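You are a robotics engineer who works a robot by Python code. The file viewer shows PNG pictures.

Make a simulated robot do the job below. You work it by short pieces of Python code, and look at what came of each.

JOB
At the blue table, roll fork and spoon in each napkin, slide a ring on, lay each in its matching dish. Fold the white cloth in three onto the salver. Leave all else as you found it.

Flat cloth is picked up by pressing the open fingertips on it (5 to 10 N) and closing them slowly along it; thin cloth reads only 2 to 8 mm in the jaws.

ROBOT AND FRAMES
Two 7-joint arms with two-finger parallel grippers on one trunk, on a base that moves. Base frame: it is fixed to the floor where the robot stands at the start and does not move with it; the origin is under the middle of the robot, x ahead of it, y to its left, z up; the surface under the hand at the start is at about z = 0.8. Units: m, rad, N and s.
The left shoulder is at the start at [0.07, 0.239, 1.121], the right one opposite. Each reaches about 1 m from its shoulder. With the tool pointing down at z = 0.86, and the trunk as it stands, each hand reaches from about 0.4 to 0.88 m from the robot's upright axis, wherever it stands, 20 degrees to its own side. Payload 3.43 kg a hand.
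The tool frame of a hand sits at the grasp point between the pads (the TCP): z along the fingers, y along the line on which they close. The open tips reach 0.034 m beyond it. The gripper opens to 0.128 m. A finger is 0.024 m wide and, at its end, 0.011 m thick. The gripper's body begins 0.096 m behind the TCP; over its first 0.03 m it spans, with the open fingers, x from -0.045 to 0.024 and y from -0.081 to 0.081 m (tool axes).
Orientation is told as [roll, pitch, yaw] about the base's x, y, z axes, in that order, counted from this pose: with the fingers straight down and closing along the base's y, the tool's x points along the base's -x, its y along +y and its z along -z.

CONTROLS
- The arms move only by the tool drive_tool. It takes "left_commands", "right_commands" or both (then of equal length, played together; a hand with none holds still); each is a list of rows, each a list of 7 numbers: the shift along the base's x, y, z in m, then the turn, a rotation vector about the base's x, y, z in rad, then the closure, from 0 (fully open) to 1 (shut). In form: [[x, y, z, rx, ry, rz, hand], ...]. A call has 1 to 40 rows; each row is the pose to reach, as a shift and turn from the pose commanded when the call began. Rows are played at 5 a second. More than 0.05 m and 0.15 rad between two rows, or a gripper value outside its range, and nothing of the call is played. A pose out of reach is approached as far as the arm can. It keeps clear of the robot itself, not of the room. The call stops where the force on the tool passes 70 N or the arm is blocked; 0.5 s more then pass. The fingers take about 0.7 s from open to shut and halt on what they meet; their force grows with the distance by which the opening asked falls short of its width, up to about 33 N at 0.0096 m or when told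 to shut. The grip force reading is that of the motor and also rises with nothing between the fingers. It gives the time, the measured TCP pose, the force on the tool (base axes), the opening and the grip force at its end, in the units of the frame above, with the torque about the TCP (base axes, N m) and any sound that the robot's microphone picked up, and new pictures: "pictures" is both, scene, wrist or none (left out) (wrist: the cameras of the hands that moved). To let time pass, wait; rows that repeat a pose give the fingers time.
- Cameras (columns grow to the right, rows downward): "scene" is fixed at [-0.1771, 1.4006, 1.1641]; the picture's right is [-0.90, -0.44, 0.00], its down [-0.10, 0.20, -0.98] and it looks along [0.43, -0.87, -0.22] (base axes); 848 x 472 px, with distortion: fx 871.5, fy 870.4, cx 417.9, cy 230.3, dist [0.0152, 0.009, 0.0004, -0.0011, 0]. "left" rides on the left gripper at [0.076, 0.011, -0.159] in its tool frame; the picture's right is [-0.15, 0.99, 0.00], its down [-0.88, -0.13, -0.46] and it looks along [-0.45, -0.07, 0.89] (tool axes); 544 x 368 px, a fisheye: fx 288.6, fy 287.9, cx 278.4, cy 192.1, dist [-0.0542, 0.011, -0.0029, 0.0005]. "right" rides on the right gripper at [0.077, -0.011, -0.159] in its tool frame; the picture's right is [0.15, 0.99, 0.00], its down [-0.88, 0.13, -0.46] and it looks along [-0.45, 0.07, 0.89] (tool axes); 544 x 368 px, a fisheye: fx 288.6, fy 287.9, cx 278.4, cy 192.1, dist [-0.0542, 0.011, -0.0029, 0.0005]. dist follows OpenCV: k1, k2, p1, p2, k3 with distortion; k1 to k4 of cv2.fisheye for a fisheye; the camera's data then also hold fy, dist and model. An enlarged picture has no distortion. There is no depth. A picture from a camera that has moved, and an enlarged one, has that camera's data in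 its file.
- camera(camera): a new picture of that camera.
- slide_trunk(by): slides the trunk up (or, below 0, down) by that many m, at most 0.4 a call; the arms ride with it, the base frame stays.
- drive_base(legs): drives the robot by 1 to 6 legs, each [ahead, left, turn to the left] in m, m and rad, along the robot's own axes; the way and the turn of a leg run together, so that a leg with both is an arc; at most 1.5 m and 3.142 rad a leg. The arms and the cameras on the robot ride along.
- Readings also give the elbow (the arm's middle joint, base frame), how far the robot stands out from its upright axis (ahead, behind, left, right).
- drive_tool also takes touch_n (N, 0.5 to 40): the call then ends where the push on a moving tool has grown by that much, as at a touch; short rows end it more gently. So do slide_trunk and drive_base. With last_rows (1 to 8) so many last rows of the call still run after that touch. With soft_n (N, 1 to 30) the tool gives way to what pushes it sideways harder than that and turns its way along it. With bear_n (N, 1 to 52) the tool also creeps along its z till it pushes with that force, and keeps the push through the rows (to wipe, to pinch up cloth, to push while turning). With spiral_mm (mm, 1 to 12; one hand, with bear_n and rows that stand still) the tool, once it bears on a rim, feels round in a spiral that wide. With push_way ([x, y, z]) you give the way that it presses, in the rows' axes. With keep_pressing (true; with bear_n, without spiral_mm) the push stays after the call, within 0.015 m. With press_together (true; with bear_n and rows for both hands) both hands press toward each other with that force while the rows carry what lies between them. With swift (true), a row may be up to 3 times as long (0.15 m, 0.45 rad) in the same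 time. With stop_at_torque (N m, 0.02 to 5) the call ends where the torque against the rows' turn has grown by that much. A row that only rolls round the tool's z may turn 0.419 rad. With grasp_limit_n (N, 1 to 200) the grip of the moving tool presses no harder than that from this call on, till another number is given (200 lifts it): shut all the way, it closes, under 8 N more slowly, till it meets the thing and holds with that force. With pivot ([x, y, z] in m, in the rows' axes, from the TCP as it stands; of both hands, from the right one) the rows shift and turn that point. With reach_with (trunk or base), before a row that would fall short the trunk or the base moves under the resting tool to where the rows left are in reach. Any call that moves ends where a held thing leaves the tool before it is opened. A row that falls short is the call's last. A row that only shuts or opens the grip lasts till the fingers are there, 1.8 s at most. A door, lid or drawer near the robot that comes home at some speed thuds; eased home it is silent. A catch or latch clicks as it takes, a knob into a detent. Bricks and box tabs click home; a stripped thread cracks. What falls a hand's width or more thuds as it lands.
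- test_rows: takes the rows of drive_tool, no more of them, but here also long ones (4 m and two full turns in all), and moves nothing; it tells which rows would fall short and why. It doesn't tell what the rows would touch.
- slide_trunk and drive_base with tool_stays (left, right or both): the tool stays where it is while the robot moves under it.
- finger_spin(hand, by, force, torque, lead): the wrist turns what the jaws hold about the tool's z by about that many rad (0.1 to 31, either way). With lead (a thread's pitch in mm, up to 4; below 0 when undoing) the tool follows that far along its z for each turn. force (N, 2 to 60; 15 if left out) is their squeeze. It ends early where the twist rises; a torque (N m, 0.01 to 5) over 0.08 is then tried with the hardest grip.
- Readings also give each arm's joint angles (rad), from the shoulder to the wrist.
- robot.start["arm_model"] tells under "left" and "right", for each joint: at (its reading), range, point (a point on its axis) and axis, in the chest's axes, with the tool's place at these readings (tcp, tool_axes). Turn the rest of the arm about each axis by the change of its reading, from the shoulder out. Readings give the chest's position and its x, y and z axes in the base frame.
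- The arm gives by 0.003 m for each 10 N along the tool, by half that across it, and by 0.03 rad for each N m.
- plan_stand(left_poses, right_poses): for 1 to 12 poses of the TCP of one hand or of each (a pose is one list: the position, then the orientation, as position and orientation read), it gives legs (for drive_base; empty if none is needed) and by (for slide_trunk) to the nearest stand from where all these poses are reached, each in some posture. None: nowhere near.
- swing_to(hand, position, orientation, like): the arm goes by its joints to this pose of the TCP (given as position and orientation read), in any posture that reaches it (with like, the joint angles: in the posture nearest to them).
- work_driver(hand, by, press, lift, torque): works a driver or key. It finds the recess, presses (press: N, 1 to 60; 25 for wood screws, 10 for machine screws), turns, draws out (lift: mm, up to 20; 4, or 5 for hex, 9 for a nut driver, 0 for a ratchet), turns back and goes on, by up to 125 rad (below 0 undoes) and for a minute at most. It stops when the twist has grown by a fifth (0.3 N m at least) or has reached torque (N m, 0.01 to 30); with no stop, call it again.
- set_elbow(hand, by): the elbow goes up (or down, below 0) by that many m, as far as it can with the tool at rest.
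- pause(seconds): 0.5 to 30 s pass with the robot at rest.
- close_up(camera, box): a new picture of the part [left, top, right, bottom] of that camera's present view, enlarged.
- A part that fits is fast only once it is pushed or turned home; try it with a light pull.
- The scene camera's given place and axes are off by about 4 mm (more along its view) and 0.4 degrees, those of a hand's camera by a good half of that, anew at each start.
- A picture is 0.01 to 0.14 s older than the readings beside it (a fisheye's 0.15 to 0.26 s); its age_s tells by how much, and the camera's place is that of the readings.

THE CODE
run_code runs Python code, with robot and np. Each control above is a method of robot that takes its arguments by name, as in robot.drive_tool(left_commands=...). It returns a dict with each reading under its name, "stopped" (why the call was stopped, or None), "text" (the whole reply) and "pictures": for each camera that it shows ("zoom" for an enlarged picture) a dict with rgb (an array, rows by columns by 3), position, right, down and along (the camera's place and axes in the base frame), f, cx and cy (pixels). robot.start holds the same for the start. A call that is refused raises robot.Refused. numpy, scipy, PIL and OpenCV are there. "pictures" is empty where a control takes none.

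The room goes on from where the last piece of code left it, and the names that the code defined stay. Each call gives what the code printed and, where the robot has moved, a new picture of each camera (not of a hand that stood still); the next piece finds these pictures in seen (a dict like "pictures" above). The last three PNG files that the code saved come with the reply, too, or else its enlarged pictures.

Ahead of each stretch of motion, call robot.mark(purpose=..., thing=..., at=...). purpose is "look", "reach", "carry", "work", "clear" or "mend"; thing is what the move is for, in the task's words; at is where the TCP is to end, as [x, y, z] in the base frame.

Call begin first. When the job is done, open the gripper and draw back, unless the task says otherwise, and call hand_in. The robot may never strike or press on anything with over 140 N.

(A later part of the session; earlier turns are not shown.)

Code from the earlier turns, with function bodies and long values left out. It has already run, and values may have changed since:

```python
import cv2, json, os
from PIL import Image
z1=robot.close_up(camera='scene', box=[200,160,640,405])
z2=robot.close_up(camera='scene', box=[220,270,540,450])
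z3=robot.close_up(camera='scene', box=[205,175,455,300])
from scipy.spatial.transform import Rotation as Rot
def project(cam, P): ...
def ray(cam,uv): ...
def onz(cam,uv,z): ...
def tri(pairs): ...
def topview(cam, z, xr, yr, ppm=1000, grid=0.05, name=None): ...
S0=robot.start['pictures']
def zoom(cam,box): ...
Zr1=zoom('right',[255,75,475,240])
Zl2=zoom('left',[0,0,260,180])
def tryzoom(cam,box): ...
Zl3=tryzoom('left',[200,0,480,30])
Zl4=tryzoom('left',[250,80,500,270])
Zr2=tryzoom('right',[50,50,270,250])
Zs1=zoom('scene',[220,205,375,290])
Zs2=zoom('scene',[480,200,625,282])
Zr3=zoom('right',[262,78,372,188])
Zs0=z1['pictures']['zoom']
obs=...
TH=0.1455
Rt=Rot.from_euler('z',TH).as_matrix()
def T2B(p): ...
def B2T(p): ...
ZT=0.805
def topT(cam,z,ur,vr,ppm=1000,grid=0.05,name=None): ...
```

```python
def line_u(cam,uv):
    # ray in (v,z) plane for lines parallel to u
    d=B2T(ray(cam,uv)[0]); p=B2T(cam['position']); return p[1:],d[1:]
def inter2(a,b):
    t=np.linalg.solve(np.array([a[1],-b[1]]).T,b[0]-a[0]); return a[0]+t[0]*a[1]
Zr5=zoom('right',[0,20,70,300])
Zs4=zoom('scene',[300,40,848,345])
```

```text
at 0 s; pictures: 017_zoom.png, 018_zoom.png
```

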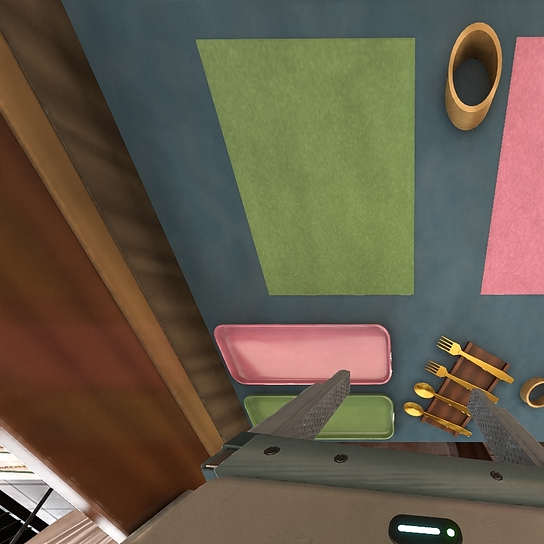

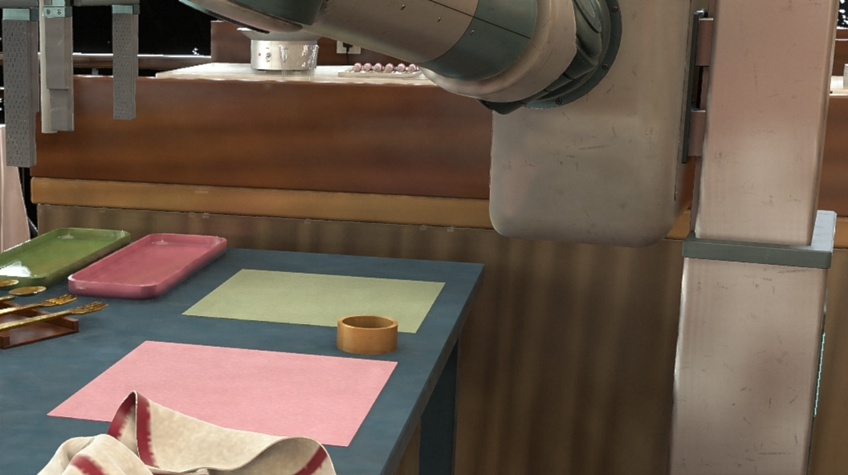

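```python
print('ledge lower', inter2(line_u(Zs4,(300,220)),line_u(Zr5,(100,213))))
print('ledge upper', inter2(line_u(Zs4,(300,191)),line_u(Zr5,(100,275))))
print('panel top', inter2(line_u(Zs4,(300,82)),line_u(Zr5,(60,472))))
AM=robot.start['arm_model']
def fk_chest(hand,q,full=False):
    m=AM[hand]; R=np.eye(3); t=np.zeros(3); pts=[];axs=[]
    for i in range(7):
        a=np.array(m['axis'][i]); a=a/np.linalg.norm(a); p=np.array(m['point'][i])
        pts.append(R@p+t); axs.append(R@a)
        Ri=Rot.from_rotvec(a*(q[i]-m['at'][i])).as_matrix()
        t=R@(p-Ri@p)+t; R=R@Ri
    pos=R@np.array(m['tcp'])+t; Rm=R@np.array(m['tool_axes']).T
    return (pos,Rm,np.array(pts),np.array(axs)) if full else (pos,Rm)
for h in ('left','right'):
    p,Rm,pts,axs=fk_chest(h,robot.start[h+'_joint angles'],True)
    C=np.array(robot.start['chest axes']).T
    print(h,C@p+robot.start['chest position'],robot.start[h+'_position']); print(C@Rm)
    print(np.linalg.norm(np.diff(pts,axis=0),axis=1), np.linalg.norm(p-pts[5]))
    q0=np.zeros(7); p,Rm,pts,axs=fk_chest(h,q0,True); print(p,'\n',Rm,'\n',pts,'\n',axs)
print(robot.start['text'])
import inspect
print([a for a in dir(robot) if not a.startswith('_')])
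```

```text
ledge lower [-0.3976  0.8523]
ledge upper [-0.3931  0.8934]
panel top [-0.3696  1.0434]
left [0.4322 0.5232 1.0496] [0.4359, 0.5257, 1.046]
[[-1.     -0.0009  0.0053]
 [-0.0009  1.      0.0032]
 [-0.0053  0.0032 -1.    ]]
[0.0761 0.1285 0.3017 0.1125 0.2289 0.055 ] 0.23591146643416608
[ 0.0694  0.239  -0.9998] 
 [[-1.      0.      0.0034]
 [-0.      1.      0.0022]
 [-0.0034  0.0022 -1.    ]] 
 [[ 0.066   0.1607  0.001 ]
 [ 0.066   0.2368  0.0012]
 [ 0.0664  0.2371 -0.1274]
 [ 0.1     0.2378 -0.4272]
 [ 0.0678  0.238  -0.535 ]
 [ 0.0686  0.2385 -0.7639]
 [ 0.0688  0.2387 -0.8189]] 
 [[ 0.     -1.     -0.0023]
 [ 1.     -0.0001  0.0036]
 [-0.0035 -0.0023  1.    ]
 [ 0.     -1.     -0.0022]
 [-0.0035 -0.0022  1.    ]
 [ 0.0001 -1.     -0.0022]
 [-0.0034 -0.0022  1.    ]]
right [0.5639 0.0986 1.045 ] [0.5674, 0.1014, 1.0422]
[[-1.      0.0032  0.0013]
 [ 0.0032  1.      0.0027]
 [-0.0013  0.0027 -1.    ]]
[0.0762 0.1286 0.3016 0.1125 0.2289 0.055 ] 0.23600561433848577
[ 0.0696 -0.2398 -1.0009] 
 [[-1.      0.0002  0.0037]
 [ 0.0001  1.      0.0023]
 [-0.0037  0.0023 -1.    ]] 
 [[ 0.066  -0.1659  0.0002]
 [ 0.066  -0.2421  0.    ]
 [ 0.0664 -0.2418 -0.1285]
 [ 0.1001 -0.2411 -0.4282]
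 [ 0.0679 -0.2408 -0.5361]
 [ 0.0687 -0.2402 -0.7649]
 [ 0.0689 -0.2402 -0.8199]] 
 [[ 0.     -1.     -0.0023]
 [-1.      0.0001 -0.0034]
 [ 0.0035  0.0023 -1.    ]
 [-0.0001 -1.     -0.0024]
 [ 0.0036  0.0023 -1.    ]
 [-0.0001 -1.     -0.0023]
 [ 0.0037  0.0023 -1.    ]]
t: 0.0
left_position: [0.4359, 0.5257, 1.046]
left_orientation: [0.0, -0.002, 0.002]
left_ft_force: [0.0, 0.0, 0.0]
left_wrist_torque: [0.0, 0.0, 0.0]
left_gripper_width: 0.128
left_grip_force: 0.0
left_joint angles: [2.613, 1.408, -2.267, 1.957, 1.831, -1.824, 0.527]
left_elbow: [0.135, 0.658, 1.192]
right_position: [0.5674, 0.1014, 1.0422]
right_orientation: [0.0, 0.002, -0.002]
right_ft_force: [0.0, 0.0, 0.0]
right_wrist_torque: [0.0, 0.0, 0.0]
right_gripper_width: 0.128
right_grip_force: 0.1
right_joint angles: [1.822, 0.047, -1.482, 1.45, -1.333, 1.695, -1.709]
right_elbow: [0.485, -0.227, 1.231]
trunk travel left (down, up): [-0.601, 0.339]
robot x, y, heading: [-0.0012, 0.0022, -0.002]
stands out: [0.61, 0.3, 0.74, 0.3]
chest position: [0.004, 0.0026, 1.1208]
chest axes: [[1.0, 0.0, -0.0035], [0.0, 1.0, -0.0023], [0.0035, 0.0023, 1.0]]
['Refused', 'start']
at 0 s; pictures: none, as the robot has not moved
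```

```python
from scipy.optimize import least_squares
R0=np.array([[-1,0,0],[0,1,0],[0,0,-1.]])
def rpy2R(o): return Rot.from_euler('xyz',o).as_matrix()@R0
def R2rpy(R): return Rot.from_matrix(R@R0.T).as_euler('xyz')
def rot(ax,deg):
    a={'u':[1,0,0],'v':[0,1,0],'z':[0,0,1]}[ax] if isinstance(ax,str) else np.asarray(ax,float)/np.linalg.norm(ax)
    return Rot.from_rotvec(np.array(a,float)*np.radians(deg)).as_matrix()
def down(yaw): return rot('z',yaw)@R0      # table frame orientation
last=dict(robot.start)
def chestT(st=None,dz=0):
    st=st or last
    return Rt.T@np.array(st['chest axes']).T, B2T(st['chest position'])+[0,0,dz]
def fkT(h,q,ch):
    C,c=ch; p,Rm,pts,axs=fk_chest(h,q,True)
    return C@p+c, C@Rm, pts@C.T+c, axs@C.T
def ik_step(h,q,p,R,ch,iters=30,null=0.0,qref=None):
    lo,hi=np.array(AM[h]['range']).T; q=np.array(q,float)
    for it in range(iters):
        pp,RR,pts,axs=fkT(h,q,ch)
        e=np.r_[p-pp,0.3*Rot.from_matrix(R@RR.T).as_rotvec()]
        if np.linalg.norm(e)<2e-4 and it>2: break
        J=np.vstack([np.cross(axs,pp-pts).T,0.3*axs.T])
        m=(q-(lo+hi)/2)/((hi-lo)/2); W=1/(1+30*m**12)
        Jw=J*W
        dq=W*(J.T@np.linalg.solve(Jw@J.T+1e-5*np.eye(6),e))
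        if null:
            g=-null*m**7
            dq+=g-W*(J.T@np.linalg.solve(Jw@J.T+1e-6*np.eye(6),J@g))
        s=max(1,np.abs(dq).max()/0.2); q=np.clip(q+dq/s,lo,hi)
    pp,RR,pts,axs=fkT(h,q,ch)
    return q,np.linalg.norm(p-pp),np.linalg.norm(Rot.from_matrix(R@RR.T).as_rotvec()),pts
def follow(h,q,poses,ch,verbose=True):
    p0,Rr,_,_=fkT(h,q,ch)
    for name,p,R in poses:
        p=np.array(p,float); rv=Rot.from_matrix(R@Rr.T).as_rotvec()
        n=int(max(np.linalg.norm(p-p0)/0.03,np.linalg.norm(rv)/0.12))+1; worst=0
        for i in range(1,n+1):
            q,ep,er,pts=ik_step(h,q,p0+(p-p0)*i/n,Rot.from_rotvec(rv*i/n).as_matrix()@Rr,ch,null=0.03); worst=max(worst,ep+0.3*er)
        if verbose: print('%-14s'%name,np.round(q,2),'err %.3f'%worst,'elbow',np.round(pts[3],2),'wrist',np.round(pts[5],2))
        p0,Rr=p,R
    return q
for dz in (0,0.12):
    ch=chestT(dz=dz); print('dz',dz)
    Hr=rot('u',90)@down(90)
    follow('right',last['right_joint angles'],[('fork',(0.59,0.155,0.853),down(-117)),('mid',(0.5,0.2,0.92),down(-190)),('lay',(0.405,0.28,0.84),down(-270)),('pinch',(0.46,0.235,0.84),rot('u',10)@down(90)),
      ('horiz',(0.40,0.227,0.98),Hr),('s90',(0.40,0.227,0.98),rot('v',-90)@Hr),('s180',(0.40,0.227,0.98),rot('v',-180)@Hr),('s270',(0.40,0.227,0.98),rot('v',-270)@Hr),('s180',(0.40,0.227,0.98),rot('v',-180)@Hr),('s90',(0.40,0.227,0.98),rot('v',-90)@Hr),('horiz',(0.40,0.227,0.98),Hr),
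      ('fork2',(0.635,0.13,0.853),down(-117)),('mid',(0.5,0.,0.92),down(-190)),('lay2',(0.405,-0.09,0.84),down(-270)),('pinch2',(0.46,-0.14,0.84),rot('u',10)@down(90))],ch)
    follow('left',last['left_joint angles'],[('spoon',(0.68,0.11,0.853),down(63)),('lay',(0.405,0.28,0.845),down(-90)),('lift',(0.40,0.29,1.01),down(-90)),
      ('ring1',(0.63,0.29,0.84),rot('v',-45)@down(180)@rot('z',0)),('thread',(0.40,0.44,1.0),rot('u',-45)@down(-90)),('dish',(0.575,-0.16,0.86),rot('u',-45)@down(-90)),('dish2',(0.715,-0.16,0.86),rot('u',-45)@down(-90)),
      ('lay2',(0.405,-0.09,0.845),down(-90))],ch)
```

```text
dz 0
fork           [ 1.59 -0.29 -1.7   1.11 -1.5   1.46  0.15] err 0.000 elbow [ 0.45 -0.15  1.12] wrist [0.59 0.16 1.09]
mid            [ 1.68 -0.34 -1.6   1.32 -1.45  1.54  1.68] err 0.000 elbow [ 0.45 -0.13  1.16] wrist [0.5  0.2  1.16]
lay            [ 1.01 -0.4  -1.24  1.37 -2.23  2.01  3.  ] err 0.133 elbow [ 0.39 -0.1   0.93] wrist [0.47 0.21 1.03]
pinch          [ 1.   -0.4  -1.14  1.47 -2.23  1.91  3.  ] err 0.102 elbow [ 0.39 -0.1   0.93] wrist [0.46 0.19 1.07]
horiz          [ 0.36 -0.2  -0.74  2.05 -2.02  1.13  2.59] err 0.000 elbow [ 0.22 -0.17  0.74] wrist [ 0.4  -0.01  0.98]
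s90            [ 0.72  0.07 -1.12  2.05 -2.    0.62  1.33] err 0.000 elbow [ 0.33 -0.29  0.81] wrist [ 0.4  -0.01  0.98]
s180           [ 1.    0.16 -1.4   2.05 -2.24  0.31  0.17] err 0.000 elbow [ 0.39 -0.34  0.89] wrist [ 0.4  -0.01  0.98]
s270           [ 1.06  0.17 -1.47  2.05 -2.39  0.25 -1.21] err 0.000 elbow [ 0.4  -0.34  0.92] wrist [ 0.4  -0.01  0.98]
s180           [ 0.76  0.09 -1.15  2.05 -2.01  0.58 -0.21] err 0.000 elbow [ 0.33 -0.3   0.82] wrist [ 0.4  -0.01  0.98]
s90            [ 0.52 -0.06 -0.91  2.05 -1.98  0.89  1.15] err 0.000 elbow [ 0.27 -0.23  0.76] wrist [ 0.4  -0.01  0.98]
horiz          [ 0.36 -0.2  -0.74  2.05 -2.02  1.13  2.59] err 0.000 elbow [ 0.22 -0.17  0.74] wrist [ 0.4  -0.01  0.98]
fork2          [ 1.55 -0.29 -1.65  0.96 -1.54  1.5   0.  ] err 0.000 elbow [ 0.45 -0.15  1.11] wrist [0.64 0.13 1.09]
mid            [ 1.74  0.13 -1.67  1.81 -1.43  1.46  1.69] err 0.000 elbow [ 0.45 -0.33  1.19] wrist [ 0.5  -0.    1.16]
lay2           [ 2.36 -0.21 -2.57  2.23 -1.03  0.26  2.96] err 0.040 elbow [ 0.36 -0.19  1.4 ] wrist [ 0.4  -0.08  1.08]
pinch2         [ 2.14  0.27 -2.47  2.14 -1.3   0.54  2.89] err 0.022 elbow [ 0.38 -0.39  1.32] wrist [ 0.46 -0.18  1.07]
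spoon          [ 1.78  0.58 -2.    1.58  1.75 -1.26  2.18] err 0.000 elbow [0.5  0.38 1.19] wrist [0.68 0.11 1.09]
lay            [ 1.68  1.28 -1.86  2.51  1.44 -1.44 -0.18] err 0.005 elbow [0.31 0.6  1.13] wrist [0.41 0.28 1.08]
lift           [ 2.1   1.29 -1.71  2.46  1.96 -1.69 -0.24] err 0.011 elbow [0.29 0.61 1.19] wrist [0.4  0.29 1.25]
ring1          [ 1.55  1.21 -1.93  2.3   0.48 -1.16 -1.58] err 0.000 elbow [0.34 0.59 1.11] wrist [0.46 0.29 1.01]
thread         [ 1.86  1.87 -1.64  1.97  2.33 -1.56 -1.24] err 0.000 elbow [0.07 0.65 1.09] wrist [0.4  0.61 1.17]
dish           [ 1.55  0.47 -1.8   1.81  1.58 -0.56 -0.12] err 0.000 elbow [0.52 0.33 1.1 ] wrist [0.57 0.01 1.03]
dish2          [ 1.44  0.36 -1.6   1.27  1.97 -0.8  -0.72] err 0.000 elbow [0.53 0.28 1.07] wrist [0.72 0.01 1.03]
lay2           [ 1.8   0.15 -1.92  2.12  1.6  -1.19  0.49] err 0.000 elbow [0.52 0.2  1.21] wrist [ 0.4  -0.09  1.08]
dz 0.12
fork           [ 1.35 -0.31 -1.7   1.01 -1.72  1.41  0.1 ] err 0.000 elbow [ 0.44 -0.14  1.15] wrist [0.59 0.15 1.09]
mid            [ 1.37 -0.34 -1.59  1.3  -1.76  1.57  1.67] err 0.000 elbow [ 0.44 -0.13  1.16] wrist [0.5  0.2  1.16]
lay            [ 0.84 -0.4  -1.37  1.25 -2.38  1.85  3.  ] err 0.122 elbow [ 0.35 -0.09  0.99] wrist [0.44 0.23 1.03]
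pinch          [ 0.82 -0.36 -1.22  1.37 -2.4   1.75  2.87] err 0.062 elbow [ 0.35 -0.11  0.98] wrist [0.46 0.19 1.07]
horiz          [ 0.26 -0.07 -0.81  1.88 -1.85  0.95  2.25] err 0.000 elbow [ 0.17 -0.21  0.84] wrist [ 0.4  -0.01  0.98]
s90            [ 0.43  0.06 -1.02  1.88 -1.77  0.69  0.77] err 0.000 elbow [ 0.23 -0.27  0.86] wrist [ 0.4  -0.01  0.98]
s180           [ 0.57  0.13 -1.2   1.88 -1.71  0.49 -0.74] err 0.000 elbow [ 0.27 -0.31  0.89] wrist [ 0.4  -0.01  0.98]
s270           [ 0.74  0.18 -1.39  1.88 -1.66  0.29 -2.25] err 0.000 elbow [ 0.32 -0.33  0.93] wrist [ 0.4  -0.01  0.98]
s180           [ 0.58  0.13 -1.2   1.88 -1.71  0.49 -0.74] err 0.000 elbow [ 0.27 -0.31  0.89] wrist [ 0.4  -0.01  0.98]
s90            [ 0.46  0.07 -1.05  1.88 -1.76  0.65  0.78] err 0.000 elbow [ 0.24 -0.28  0.86] wrist [ 0.4  -0.01  0.98]
horiz          [ 0.33 -0.01 -0.91  1.88 -1.81  0.83  2.29] err 0.000 elbow [ 0.2  -0.24  0.84] wrist [ 0.4  -0.01  0.98]
fork2          [ 1.35 -0.32 -1.68  0.85 -1.71  1.4  -0.06] err 0.000 elbow [ 0.44 -0.14  1.15] wrist [0.64 0.13 1.09]
mid            [ 1.46  0.13 -1.67  1.79 -1.7   1.48  1.7 ] err 0.000 elbow [ 0.45 -0.33  1.19] wrist [ 0.5  -0.    1.16]
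lay2           [ 0.84  0.34 -1.25  2.13 -2.16  1.94  2.99] err 0.000 elbow [ 0.33 -0.4   0.97] wrist [ 0.41 -0.09  1.08]
pinch2         [ 0.82  0.5  -1.1   2.04 -2.07  1.72  2.73] err 0.000 elbow [ 0.3  -0.47  0.99] wrist [ 0.46 -0.18  1.07]
spoon          [ 1.56  0.55 -1.98  1.5   1.59 -1.15  2.19] err 0.000 elbow [0.51 0.37 1.22] wrist [0.68 0.11 1.09]
lay            [ 1.41  1.21 -1.98  2.41  1.1  -1.25 -0.14] err 0.000 elbow [0.33 0.59 1.2 ] wrist [0.4  0.28 1.08]
lift           [ 1.74  1.33 -1.74  2.51  1.59 -1.53 -0.22] err 0.016 elbow [0.29 0.61 1.26] wrist [0.41 0.29 1.25]
ring1          [ 1.28  1.12 -1.95  2.14  0.19 -1.07 -1.41] err 0.009 elbow [0.36 0.57 1.17] wrist [0.46 0.29 1.01]
thread         [ 1.56  1.86 -1.77  1.96  2.3  -1.26 -1.54] err 0.000 elbow [0.07 0.66 1.24] wrist [0.4  0.61 1.17]
dish           [ 1.31  0.44 -1.78  1.68  1.45 -0.51 -0.22] err 0.000 elbow [0.51 0.32 1.13] wrist [0.57 0.01 1.03]
dish2          [ 1.25  0.3  -1.57  1.12  1.93 -0.75 -0.89] err 0.000 elbow [0.51 0.26 1.11] wrist [0.72 0.01 1.03]
lay2           [ 1.5   0.16 -1.97  2.03  1.31 -1.24  0.51] err 0.000 elbow [0.53 0.2  1.2 ] wrist [ 0.4  -0.09  1.08]
at 0 s; pictures: none, as the robot has not moved
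```

```python
def standT(u0,v0,hd,dz):
    return rot('z',hd), np.array([u0,v0,1.121+dz])
def ik_elb(h,q,p,R,ch,ez,iters=25):
    # IK with the elbow drawn toward a height ez
    lo,hi=np.array(AM[h]['range']).T; q=np.array(q,float)
    for it in range(iters):
        pp,RR,pts,axs=fkT(h,q,ch)
        e=np.r_[p-pp,0.3*Rot.from_matrix(R@RR.T).as_rotvec()]
        J=np.vstack([np.cross(axs,pp-pts).T,0.3*axs.T])
        m=(q-(lo+hi)/2)/((hi-lo)/2); W=1/(1+30*m**12)
        Jw=J*W
        dq=W*(J.T@np.linalg.solve(Jw@J.T+1e-5*np.eye(6),e))
        if it<iters-6:
            Je=np.zeros(7); Je[:3]=np.cross(axs[:3],pts[3]-pts[:3])[:,2]
            g=-0.08*m**15+3*Je*(ez-pts[3][2])
            dq+=g-W*(J.T@np.linalg.solve(Jw@J.T+1e-6*np.eye(6),J@g))
        s=max(1,np.abs(dq).max()/0.2); q=np.clip(q+dq/s,lo,hi)
    pp,RR,pts,axs=fkT(h,q,ch)
    return q,np.linalg.norm(p-pp),np.linalg.norm(Rot.from_matrix(R@RR.T).as_rotvec()),pts
def follow2(h,q,poses,ch,ez=1.15):
    p0,Rr,_,_=fkT(h,q,ch)
    for name,p,R in poses:
        p=np.array(p,float); rv=Rot.from_matrix(R@Rr.T).as_rotvec()
        n=int(max(np.linalg.norm(p-p0)/0.04,np.linalg.norm(rv)/0.15))+1; worst=0
        for i in range(1,n+1):
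            q,ep,er,pts=ik_elb(h,q,p0+(p-p0)*i/n,Rot.from_rotvec(rv*i/n).as_matrix()@Rr,ch,ez,12); worst=max(worst,ep+0.3*er)
        print('%-8s'%name,np.round(q,2),'err %.3f'%worst,'elbow',np.round(pts[3],2),'wrist',np.round(pts[5],2))
        p0,Rr=p,R
    return q
Hr=rot('u',90)@down(90)
PR=[('fork',(0.59,0.155,0.853),down(-117)),('mid',(0.5,0.2,0.92),down(-190)),('lay',(0.405,0.28,0.84),down(-270)),('pinch',(0.46,0.235,0.84),rot('u',10)@down(90)),
      ('horiz',(0.40,0.227,0.98),Hr),('s90',(0.40,0.227,0.98),rot('v',-90)@Hr),('s180',(0.40,0.227,0.98),rot('v',-180)@Hr),('s270',(0.40,0.227,0.98),rot('v',-270)@Hr),('s180',(0.40,0.227,0.98),rot('v',-180)@Hr),('s90',(0.40,0.227,0.98),rot('v',-90)@Hr),
      ('fork2',(0.635,0.13,0.853),down(-117)),('mid',(0.5,0.,0.92),down(-190)),('lay2',(0.405,-0.09,0.84),down(-270)),('pinch2',(0.46,-0.14,0.84),rot('u',10)@down(90))]
PL=[('spoon',(0.68,0.11,0.853),down(63)),('lay',(0.405,0.28,0.845),down(-90)),('lift',(0.40,0.29,1.01),down(-90)),
      ('ring1',(0.63,0.29,0.84),rot('u',-45)@down(-90)@rot('z',0) if 0 else rot('v',-45)@down(0)),('thread',(0.40,0.44,1.0),rot('u',-45)@down(-90)),('dish',(0.575,-0.16,0.86),rot('u',-45)@down(-90)),('dish2',(0.715,-0.16,0.86),rot('u',-45)@down(-90)),
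      ('spoon2',(0.725,0.088,0.853),down(63)),('lay2',(0.405,-0.09,0.845),down(-90)),('ring2',(0.258,0.11,0.84),rot('u',-45)@down(-90))]
for st in [(0.0,0.15,-12,0.10),(-0.03,0.2,-20,0.10)]:
    ch=standT(*st); print(st)
    follow2('right',last['right_joint angles'],PR,ch); print()
    follow2('left',last['left_joint angles'],PL,ch)
```

```text
(0.0, 0.15, -12, 0.1)
fork     [ 1.33 -0.03 -1.6   1.34 -1.8   1.5   0.07] err 0.000 elbow [ 0.43 -0.14  1.12] wrist [0.59 0.16 1.09]
mid      [ 1.42 -0.06 -1.59  1.63 -1.72  1.58  1.66] err 0.000 elbow [ 0.44 -0.13  1.16] wrist [0.5  0.2  1.16]
lay      [ 0.82 -0.25 -1.3   1.68 -2.32  2.01  3.  ] err 0.006 elbow [ 0.34 -0.03  0.95] wrist [0.41 0.28 1.08]
pinch    [ 0.81 -0.1  -1.16  1.71 -2.28  1.87  2.84] err 0.000 elbow [ 0.34 -0.09  0.94] wrist [0.46 0.19 1.07]
horiz    [ 0.86  0.47 -1.43  2.04 -0.96  0.3   1.9 ] err 0.000 elbow [ 0.28 -0.32  0.97] wrist [ 0.4  -0.01  0.98]
s90      [ 0.99  0.48 -1.59  2.04 -0.51  0.21 -0.08] err 0.000 elbow [ 0.3  -0.33  1.  ] wrist [ 0.4  -0.01  0.98]
s180     [ 1.01  0.47 -1.61  2.04 -0.42  0.2  -1.74] err 0.000 elbow [ 0.31 -0.33  1.01] wrist [ 0.4  -0.01  0.98]
s270     [ 0.78  0.45 -1.33  2.04 -1.13  0.38 -2.68] err 0.000 elbow [ 0.26 -0.32  0.94] wrist [ 0.4  -0.01  0.98]
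s180     [ 1.12  0.46 -1.75  2.04  0.25  0.19 -2.36] err 0.000 elbow [ 0.33 -0.33  1.04] wrist [ 0.4  -0.01  0.98]
s90      [ 1.4   0.37 -2.11  2.04  1.2   0.44 -1.64] err 0.000 elbow [ 0.38 -0.31  1.14] wrist [ 0.4  -0.01  0.98]
fork2    [ 1.63 -0.12 -2.11  1.17 -1.27  1.1  -0.1 ] err 0.000 elbow [ 0.44 -0.11  1.23] wrist [0.64 0.13 1.09]
mid      [ 1.44  0.4  -1.59  1.91 -1.7   1.55  1.48] err 0.000 elbow [ 0.38 -0.32  1.17] wrist [ 0.5  -0.    1.16]
lay2     [ 1.05  0.66 -1.37  2.19 -1.98  1.69  2.82] err 0.000 elbow [ 0.27 -0.4   1.05] wrist [ 0.41 -0.09  1.08]
pinch2   [ 1.2   0.8  -1.51  1.99 -1.78  1.35  2.54] err 0.000 elbow [ 0.25 -0.44  1.11] wrist [ 0.46 -0.18  1.07]

spoon    [ 1.34  0.38 -1.54  1.37  1.37 -1.47  2.31] err 0.000 elbow [0.53 0.41 1.13] wrist [0.68 0.11 1.09]
lay      [ 1.36  0.86 -1.85  2.44  1.14 -1.4   0.27] err 0.000 elbow [0.47 0.61 1.15] wrist [0.4  0.28 1.08]
lift     [ 1.52  0.92 -1.41  2.51  1.65 -1.66  0.28] err 0.024 elbow [0.46 0.62 1.21] wrist [0.41 0.29 1.25]
ring1    [ 1.14  0.88 -1.71  2.19  0.27 -1.43  1.74] err 0.020 elbow [0.44 0.62 1.09] wrist [0.46 0.29 1.01]
thread   [ 1.75  1.84 -1.89  2.31  2.12 -1.04 -1.09] err 0.000 elbow [0.12 0.8  1.2 ] wrist [0.4  0.61 1.17]
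dish     [ 1.38  0.18 -1.83  1.46  1.47 -0.47 -0.07] err 0.000 elbow [0.53 0.32 1.14] wrist [0.57 0.01 1.03]
dish2    [ 1.31  0.04 -1.66  0.82  2.05 -0.72 -0.89] err 0.000 elbow [0.52 0.27 1.11] wrist [0.72 0.01 1.03]
spoon2   [ 1.41  0.27 -1.66  1.12  1.49 -1.38  2.17] err 0.000 elbow [0.54 0.36 1.15] wrist [0.72 0.09 1.09]
lay2     [ 1.41 -0.06 -1.79  1.69  1.39 -1.38  0.43] err 0.000 elbow [0.51 0.22 1.15] wrist [ 0.4  -0.09  1.08]
ring2    [ 1.11  0.67 -2.13  2.51  0.06 -0.97  0.93] err 0.092 elbow [0.47 0.54 1.05] wrist [0.28 0.27 0.98]
(-0.03, 0.2, -20, 0.1)
fork     [ 1.32 -0.16 -1.56  1.11 -1.81  1.51 -0.17] err 0.000 elbow [ 0.36 -0.09  1.12] wrist [0.59 0.15 1.09]
mid      [ 1.42 -0.12 -1.58  1.5  -1.72  1.58  1.45] err 0.000 elbow [ 0.37 -0.11  1.16] wrist [0.5  0.2  1.16]
lay      [ 0.92 -0.26 -1.37  1.61 -2.22  1.91  2.91] err 0.000 elbow [ 0.31 -0.03  0.98] wrist [0.41 0.28 1.08]
pinch    [ 0.94 -0.12 -1.27  1.59 -2.15  1.74  2.74] err 0.000 elbow [ 0.3  -0.09  0.98] wrist [0.46 0.19 1.07]
horiz    [ 0.98  0.4  -1.5   1.87 -0.56  0.47  1.57] err 0.000 elbow [ 0.22 -0.3   1.  ] wrist [ 0.4  -0.01  0.98]
s90      [ 1.16  0.4  -1.73  1.87 -0.04  0.41 -0.46] err 0.000 elbow [ 0.25 -0.3   1.05] wrist [ 0.4  -0.01  0.98]
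s180     [ 1.2   0.39 -1.78  1.87  0.08  0.41 -2.14] err 0.000 elbow [ 0.26 -0.3   1.07] wrist [ 0.4  -0.01  0.98]
s270     [ 0.71  0.34 -1.14  1.87 -1.07  0.72 -2.74] err 0.000 elbow [ 0.17 -0.25  0.92] wrist [ 0.4  -0.01  0.98]
s180     [ 1.29  0.37 -1.9   1.87  0.37  0.44 -2.39] err 0.000 elbow [ 0.28 -0.3   1.1 ] wrist [ 0.4  -0.01  0.98]
s90      [ 1.45  0.29 -2.13  1.87  0.83  0.56 -1.2 ] err 0.000 elbow [ 0.31 -0.28  1.16] wrist [ 0.4  -0.01  0.98]
fork2    [ 1.54 -0.25 -2.02  0.88 -1.3   1.22 -0.36] err 0.000 elbow [ 0.38 -0.06  1.2 ] wrist [0.64 0.13 1.09]
mid      [ 1.45  0.29 -1.59  1.71 -1.69  1.53  1.24] err 0.000 elbow [ 0.31 -0.28  1.17] wrist [ 0.5  -0.    1.16]
lay2     [ 1.3   0.58 -1.63  1.98 -1.86  1.47  2.64] err 0.000 elbow [ 0.22 -0.37  1.12] wrist [ 0.41 -0.09  1.08]
pinch2   [ 1.36  0.64 -1.67  1.74 -1.64  1.26  2.31] err 0.000 elbow [ 0.2  -0.39  1.14] wrist [ 0.46 -0.18  1.07]

spoon    [ 1.34  0.44 -1.54  1.3   1.39 -1.45  2.31] err 0.000 elbow [0.53 0.41 1.13] wrist [0.68 0.11 1.09]
lay      [ 1.35  0.9  -1.82  2.41  1.16 -1.4   0.34] err 0.000 elbow [0.49 0.6  1.15] wrist [0.4  0.28 1.08]
lift     [ 1.51  0.95 -1.41  2.51  1.65 -1.66  0.35] err 0.005 elbow [0.48 0.62 1.21] wrist [0.4  0.29 1.25]
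ring1    [ 1.12  0.92 -1.68  2.16  0.29 -1.47  1.79] err 0.002 elbow [0.46 0.62 1.1 ] wrist [0.46 0.29 1.01]
thread   [ 1.65  1.92 -1.82  2.37  2.07 -0.95 -1.  ] err 0.000 elbow [0.15 0.83 1.21] wrist [0.4  0.61 1.17]
dish     [ 1.37  0.24 -1.8   1.37  1.52 -0.48 -0.11] err 0.000 elbow [0.53 0.32 1.13] wrist [0.57 0.01 1.03]
dish2    [ 1.3   0.07 -1.59  0.66  2.07 -0.76 -0.95] err 0.000 elbow [0.5  0.26 1.11] wrist [0.72 0.01 1.03]
spoon2   [ 1.42  0.33 -1.67  1.03  1.53 -1.37  2.16] err 0.000 elbow [0.54 0.36 1.16] wrist [0.72 0.09 1.09]
lay2     [ 1.41  0.   -1.76  1.58  1.41 -1.38  0.39] err 0.000 elbow [0.5  0.23 1.15] wrist [ 0.4  -0.09  1.08]
ring2    [ 1.13  0.66 -2.09  2.51  0.05 -1.02  1.05] err 0.059 elbow [0.49 0.52 1.06] wrist [0.27 0.27 0.99]
at 0 s; pictures: none, as the robot has not moved
```

```python
from scipy.interpolate import PchipInterpolator
from scipy.spatial.transform import Slerp
TIP=0.034
GR={'left':0.128,'right':0.128}     # commanded openings
def upd(r):
    for k,v in r.items():
        if k not in('pictures',): last[k]=v
    return r
def pose(h): return B2T(last[h+'_position']), Rt.T@rpy2R(last[h+'_orientation'])
def tipp(h):
    p,R=pose(h); return p+R[:,2]*TIP
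def tcp_for_tip(tip,R): return np.asarray(tip,float)-R[:,2]*TIP
def status(r=None,hands=('left','right')):
    r=r or last
    print('t',r.get('t'),'stopped:',r.get('stopped'), {k:v for k,v in r.items() if 'sound' in k or 'heard' in k})
    for h in hands:
        if h+'_position' not in last: continue
        p,R=pose(h)
        print(' ',h,'tip',np.round(tipp(h),4),'z',np.round(R[:,2],3),'y',np.round(R[:,1],3),'w',last[h+'_gripper_width'],'gf',last[h+'_grip_force'],'F',np.round(B2T(last[h+'_ft_force']),2),'M',np.round(B2T(last[h+'_wrist_torque']),3))
        print('       q',last[h+'_joint angles'],'elbow',np.round(B2T(last[h+'_elbow']),3))
def mark(purpose,thing,atT):
    robot.mark(purpose=purpose,thing=thing,at=[float(x) for x in T2B(atT)])
def path(h,wps,n=None,v=0.04,w=0.125,ease=True,start=None):
    """wps: list of (tip position, R or None, opening or None[, weight]); gives dense list of (tcp,R,opening)"""
    p0,Rr=start if start is not None else pose(h)
    P=[p0+Rr[:,2]*TIP];Rs=[Rr];G=[GR[h]];c=[0]
    for wp in wps:
        p=P[-1] if wp[0] is None else np.array(wp[0],float); R=Rs[-1] if wp[1] is None else wp[1]; g=G[-1] if wp[2] is None else wp[2]
        ang=np.linalg.norm(Rot.from_matrix(R@Rs[-1].T).as_rotvec())
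        d=np.linalg.norm((p-R[:,2]*TIP)-(P[-1]-Rs[-1][:,2]*TIP))
        cost=max(d/v,ang/w,abs(g-G[-1])/0.035,0.3)
        if len(wp)>3: cost=max(cost,wp[3])
        c.append(c[-1]+cost);P.append(p);Rs.append(R);G.append(g)
    c=np.array(c); fp=PchipInterpolator(c,np.array(P)); sl=Slerp(c,Rot.from_matrix(np.array(Rs))); fg=PchipInterpolator(c,G)
    if len(c)==2: fp=lambda s: np.array(P[0])+np.outer(s/c[-1],P[1]-P[0])
    N=n or int(np.ceil(c[-1]+(1.5 if ease else 0)))
    while True:
        if ease and N>=4:
            sp=np.minimum(1,np.minimum(np.arange(1,N+1),np.arange(N,0,-1))/2.5)
        else: sp=np.ones(N)
        s=np.clip(np.cumsum(sp)/sp.sum()*c[-1],0,c[-1])
        RR=sl(s).as_matrix(); PP=fp(s)-RR[:,:,2]*TIP
        dp=np.linalg.norm(np.diff(np.vstack([p0,PP]),axis=0),axis=1).max()
        da=max(np.linalg.norm(Rot.from_matrix(b@a.T).as_rotvec()) for a,b in zip([Rr]+list(RR[:-1]),RR))
        if (dp<0.0485 and da<0.143) or n: break
        N+=1
    return [(PP[i],RR[i],float(fg(s[i]))) for i in range(N)]
def rows(h,pl,start=None):
    p0,Rr=start if start is not None else pose(h); out=[]; prev=np.zeros(3)
    for p,R,g in pl:
        rv=Rot.from_matrix(R@Rr.T).as_rotvec(); a=np.linalg.norm(rv)
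        if a>1e-6:
            alt=rv*(1-2*np.pi/a)
            if np.linalg.norm(alt-prev)<np.linalg.norm(rv-prev): rv=alt
        prev=rv
        out.append([float(x) for x in np.r_[T2B(p-p0),T2B(rv),np.clip(1-g/0.128,0,1)]])
    return out
def args(L,Rr,startL=None,startR=None):
    n=max(len(L or []),len(Rr or [])); kw={}
    if L: kw['left_commands']=rows('left',L+[L[-1]]*(n-len(L)),startL)
    if Rr: kw['right_commands']=rows('right',Rr+[Rr[-1]]*(n-len(Rr)),startR)
    return kw
def test(L=None,R=None):
    r=robot.test_rows(**args(L,R)); print('TEST',len(L or []),len(R or []),r['text'][:900]); return r
def go(L=None,R=None,startL=None,startR=None,show=True,**kw):
    r=upd(robot.drive_tool(**args(L,R,startL,startR),**kw))
    if L: GR['left']=L[-1][2]
    if R: GR['right']=R[-1][2]
    if show: status(r,[h for h,x in (('left',L),('right',R)) if x])
    return r
def standnow():
    x,y,hd=last['robot x, y, heading']; p=B2T([x,y,0]); return p[0],p[1],np.degrees(hd-TH)
def leg_to(u,v,hd):
    u0,v0,h0=standnow(); dth=np.radians(hd-h0)
    d=rot('z',-(h0+np.degrees(dth)/2))@np.array([u-u0,v-v0,0])
    if abs(dth)>1e-4: d*=(dth/2)/np.sin(dth/2)
    return [float(d[0]),float(d[1]),float(dth)]
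print(standnow(),leg_to(-0.05,0.19,-16))
mark('reach','fork and spoon',(0.523,0.13,1.046))
r=upd(robot.drive_base(legs=[leg_to(-0.05,0.19,-16)])); print(r['text']); print(standnow())
mark('reach','fork and spoon',(0.523,0.13,1.16))
r=upd(robot.slide_trunk(by=0.11)); status(r)
```

```text
(np.float64(-0.000868348481087929), np.float64(0.002350738376636645), np.float64(-8.451127478179643)) [-0.08781769400557743, 0.1731146819860717, -0.1317526803190927]
t: 2.3
left_position: [0.4276, 0.6409, 1.0462]
left_orientation: [0.0, 0.0, -0.131]
left_ft_force: [0.0, 0.4, -0.1]
left_wrist_torque: [-0.08, -0.01, 0.0]
left_gripper_width: 0.128
left_grip_force: 0.1
left_joint angles: [2.611, 1.408, -2.265, 1.955, 1.833, -1.824, 0.527]
left_elbow: [0.147, 0.812, 1.192]
right_position: [0.5017, 0.2027, 1.0422]
right_orientation: [0.0, 0.004, -0.136]
right_ft_force: [0.3, 0.0, 0.3]
right_wrist_torque: [-0.02, 0.06, 0.01]
right_gripper_width: 0.128
right_grip_force: 0.2
right_joint angles: [1.822, 0.045, -1.482, 1.449, -1.333, 1.696, -1.71]
right_elbow: [0.376, -0.111, 1.23]
trunk travel left (down, up): [-0.601, 0.339]
robot x, y, heading: [-0.0766, 0.1754, -0.133]
stands out: [0.61, 0.3, 0.74, 0.3]
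chest position: [-0.0701, 0.1798, 1.1208]
chest axes: [[0.9911, -0.1328, -0.0037], [0.1328, 0.9911, -0.002], [0.0039, 0.0015, 1.0]]
(np.float64(-0.0503598601879202), np.float64(0.18465265901647107), np.float64(-15.956874594393426))
t 4.4 stopped: None {}
  left tip [0.5165 0.5727 1.121 ] z [-0.001 -0.002 -1.   ] y [ 0.273  0.962 -0.002] w 0.128 gf 0.0 F [ 0.01  0.1  -0.8 ] M [-0.021 -0.007  0.   ]
       q [2.616, 1.408, -2.274, 1.957, 1.833, -1.82, 0.527] elbow [0.263 0.782 1.302]
  right tip [0.5264 0.1283 1.1176] z [-0.004  0.001 -1.   ] y [0.278 0.961 0.   ] w 0.128 gf 0.2 F [0.34 0.25 0.1 ] M [-0.061  0.07   0.   ]
       q [1.82, 0.045, -1.484, 1.449, -1.333, 1.695, -1.71] elbow [ 0.357 -0.164  1.34 ]
at 4 s; pictures: scene, right, left
```

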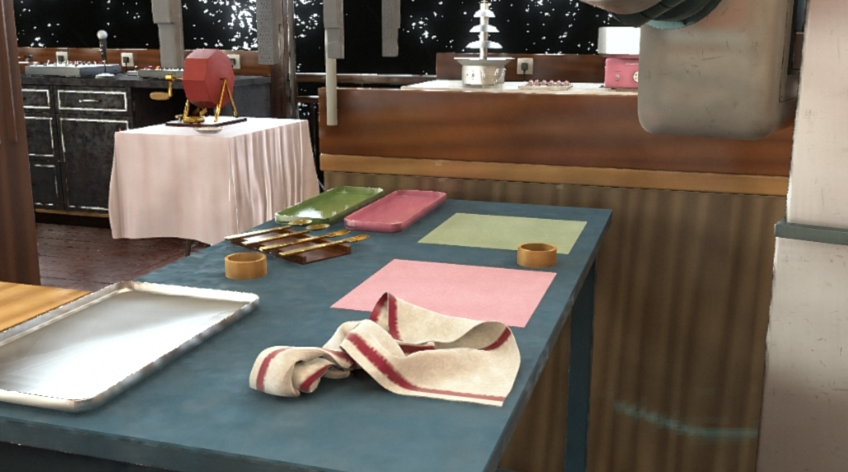

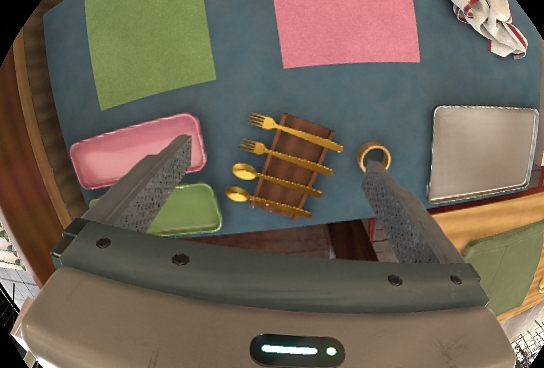

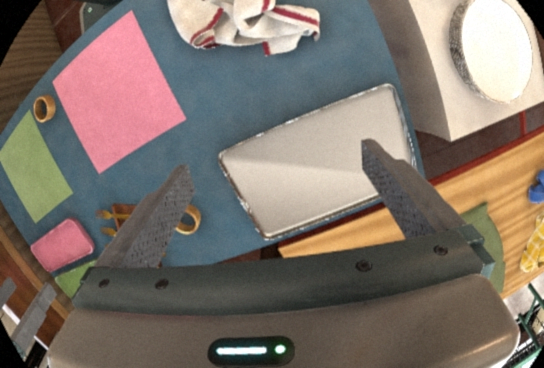

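```python
Zr6=zoom('right',[215,100,395,230])
def box_for(cam,pts,pad=6):
    uv=project(cam,np.array([T2B(p) for p in pts])); return [max(0,uv[:,0].min()-pad),max(0,uv[:,1].min()-pad),min(cam['rgb'].shape[1],uv[:,0].max()+pad),min(cam['rgb'].shape[0],uv[:,1].max()+pad)]
a=topT(Zr6,0.824,(0.5,0.82),(-0.02,0.36),2500,name='a.png')
hd=np.array([0.0587,0.1155,0]); hd/=np.linalg.norm(hd)
F1end=np.array([0.6251,0.2296,0.824])
F1g=F1end-hd*0.075
YF=np.degrees(np.arctan2(hd[1],hd[0]))
print(F1g,YF)
R1=path('right',[((F1g[0],F1g[1],0.885),down(YF-180),0.034)])
test(R=R1);
```

```text
[0.5911 0.1627 0.824 ] 63.059179336381845
TEST 0 16 every row is in reach
at 4 s; pictures: scene, a.png
```

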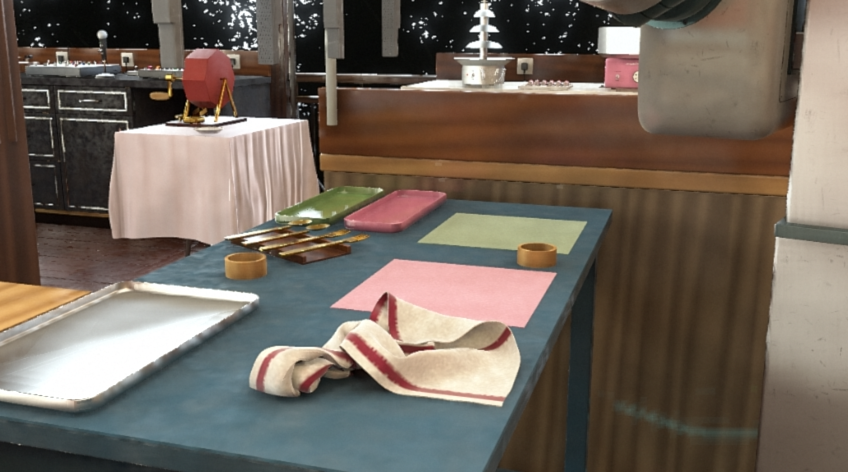

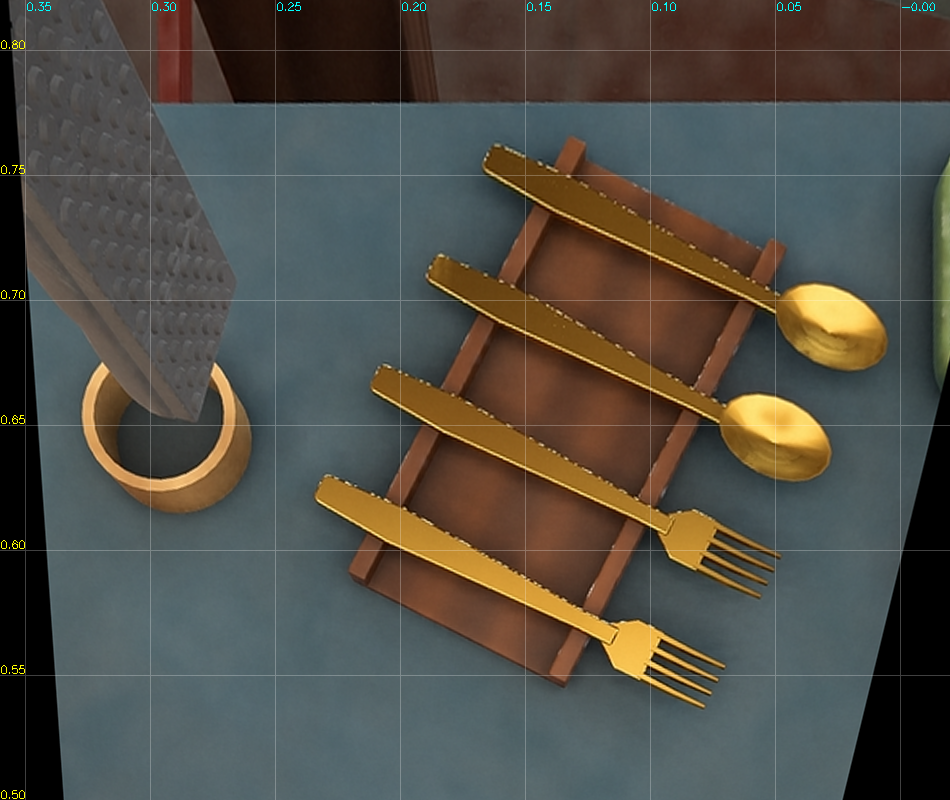

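```python
F1g=F1g+[0.0005,0.002,0]
mark('reach','fork',tcp_for_tip((F1g[0],F1g[1],0.865),down(0)))
R1=path('right',[((F1g[0],F1g[1],0.865),down(YF-180),0.034)])
r=go(R=R1,pictures='wrist')
cam=r['pictures']['right']
Zr7=zoom('right',box_for(cam,[(0.625,0.235,0.824),(0.54,0.07,0.824),(0.67,0.21,0.824),(0.59,0.05,0.824)]))
a=topT(Zr7,0.824,(0.52,0.72),(0.02,0.27),4000,grid=0.02,name='a.png')
Image.fromarray(Zr7['rgb']).save('b.png')
```

```text
t 8.8 stopped: None {}
  right tip [0.5897 0.1643 0.8663] z [-0.006 -0.    -1.   ] y [ 0.893 -0.45  -0.005] w 0.0337 gf 0.1 F [ 0.71 -0.    0.4 ] M [-0.011  0.133  0.04 ]
       q [1.513, -0.119, -1.756, 1.157, -1.55, 1.384, -0.103] elbow [ 0.381 -0.098  1.201]
at 9 s; pictures: scene, right, a.png, b.png
```

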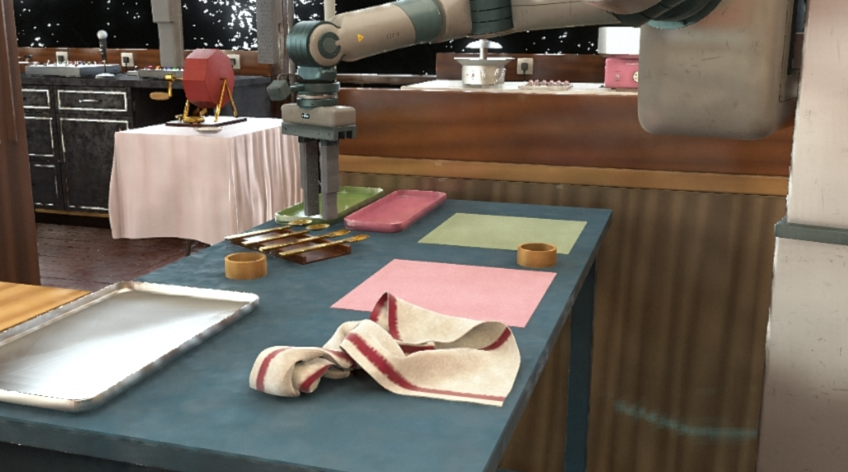

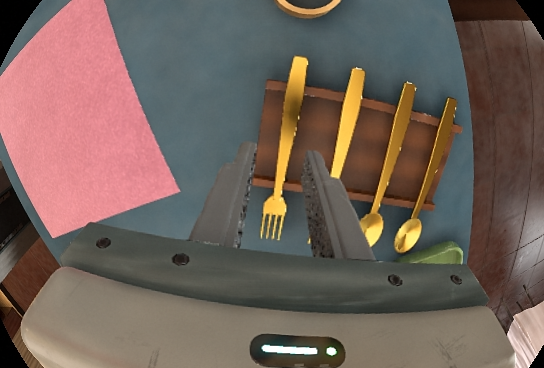

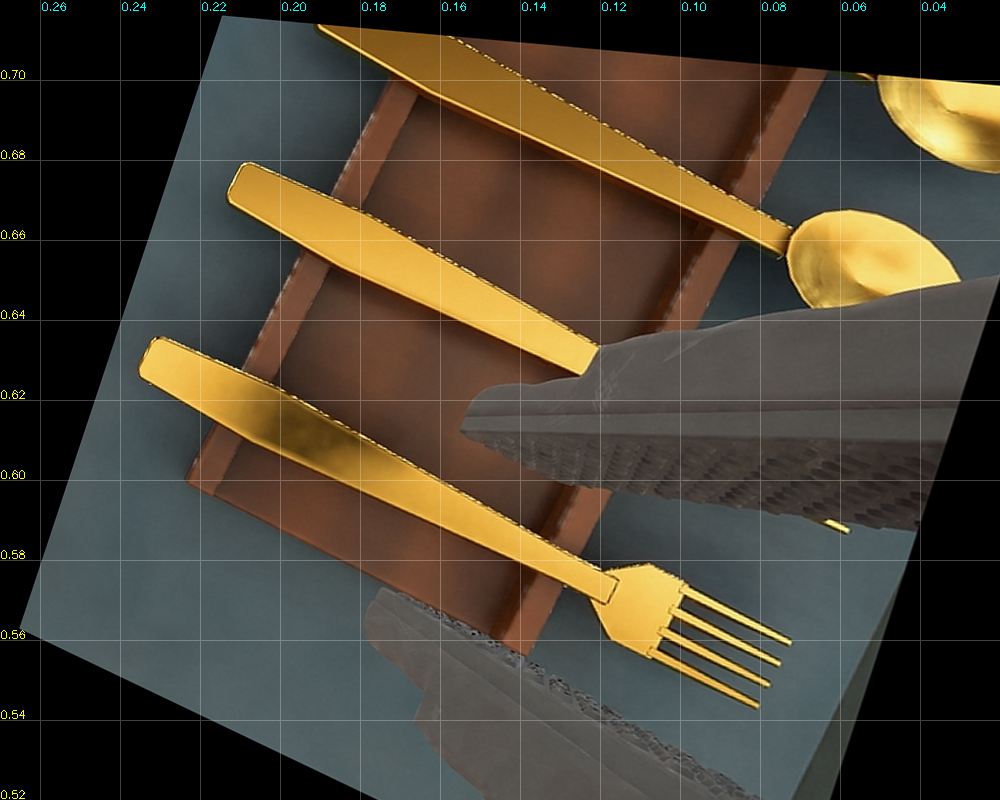

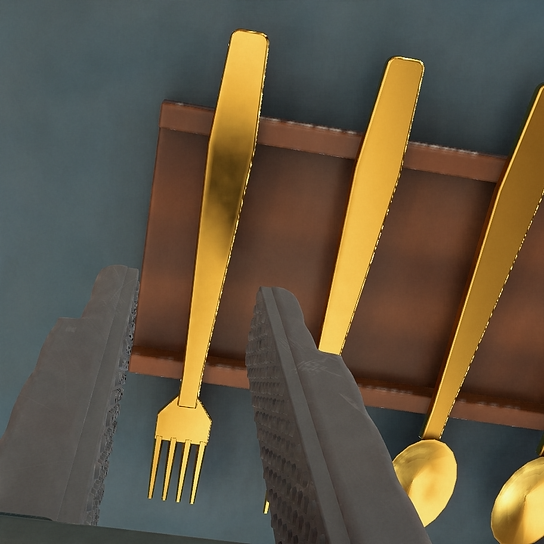

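```python
def fingerzoom(h,pad=25):
    cam=robot.camera(camera=h)['pictures'][h]; p,R=pose(h); w=last[h+'_gripper_width']
    pts=[p+R@np.array([x,y*w/2,TIP]) for x in(-.012,.012) for y in (-1,1)]
    z=zoom(h,box_for(cam,pts,pad)); return z,pts
Zfr,pts=fingerzoom('right',12)
im=Zfr['rgb'].copy()
uv=project(Zfr,[T2B(p) for p in pts]); print(uv)
for q in uv: cv2.circle(im,(int(round(q[0])),int(round(q[1]))),3,(255,0,0),1)
Image.fromarray(cv2.resize(im,None,fx=1.7,fy=1.7,interpolation=cv2.INTER_CUBIC)).save('a.png')
Zfl,ptsl=fingerzoom('left',8)
im=Zfl['rgb'].copy()
uv=project(Zfl,[T2B(p) for p in ptsl]); print(uv)
for q in uv: cv2.circle(im,(int(round(q[0])),int(round(q[1]))),3,(255,0,0),1)
Image.fromarray(cv2.resize(im,None,fx=2,fy=2,interpolation=cv2.INTER_CUBIC)).save('b.png')
Zfs=zoom('scene',box_for(S0['scene'],pts,35))
im=Zfs['rgb'].copy()
uv=project(Zfs,[T2B(p) for p in pts]); print(uv)
for q in uv: cv2.circle(im,(int(round(q[0])),int(round(q[1]))),3,(255,0,0),1)
Image.fromarray(im).save('c.png')
```

```text
[[ 93.2872 365.9589]
 [411.141  408.6368]
 [119.2683 147.5968]
 [453.7677 194.9801]]
[[ 53.3867 349.725 ]
 [517.9848 287.7319]
 [ 28.5705 269.666 ]
 [517.5788 200.8427]]
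[[507.6801 243.5602]
 [423.711  224.5844]
 [434.6015 258.3187]
 [350.8485 238.8719]]
at 9 s; pictures: a.png, b.png, c.png
```

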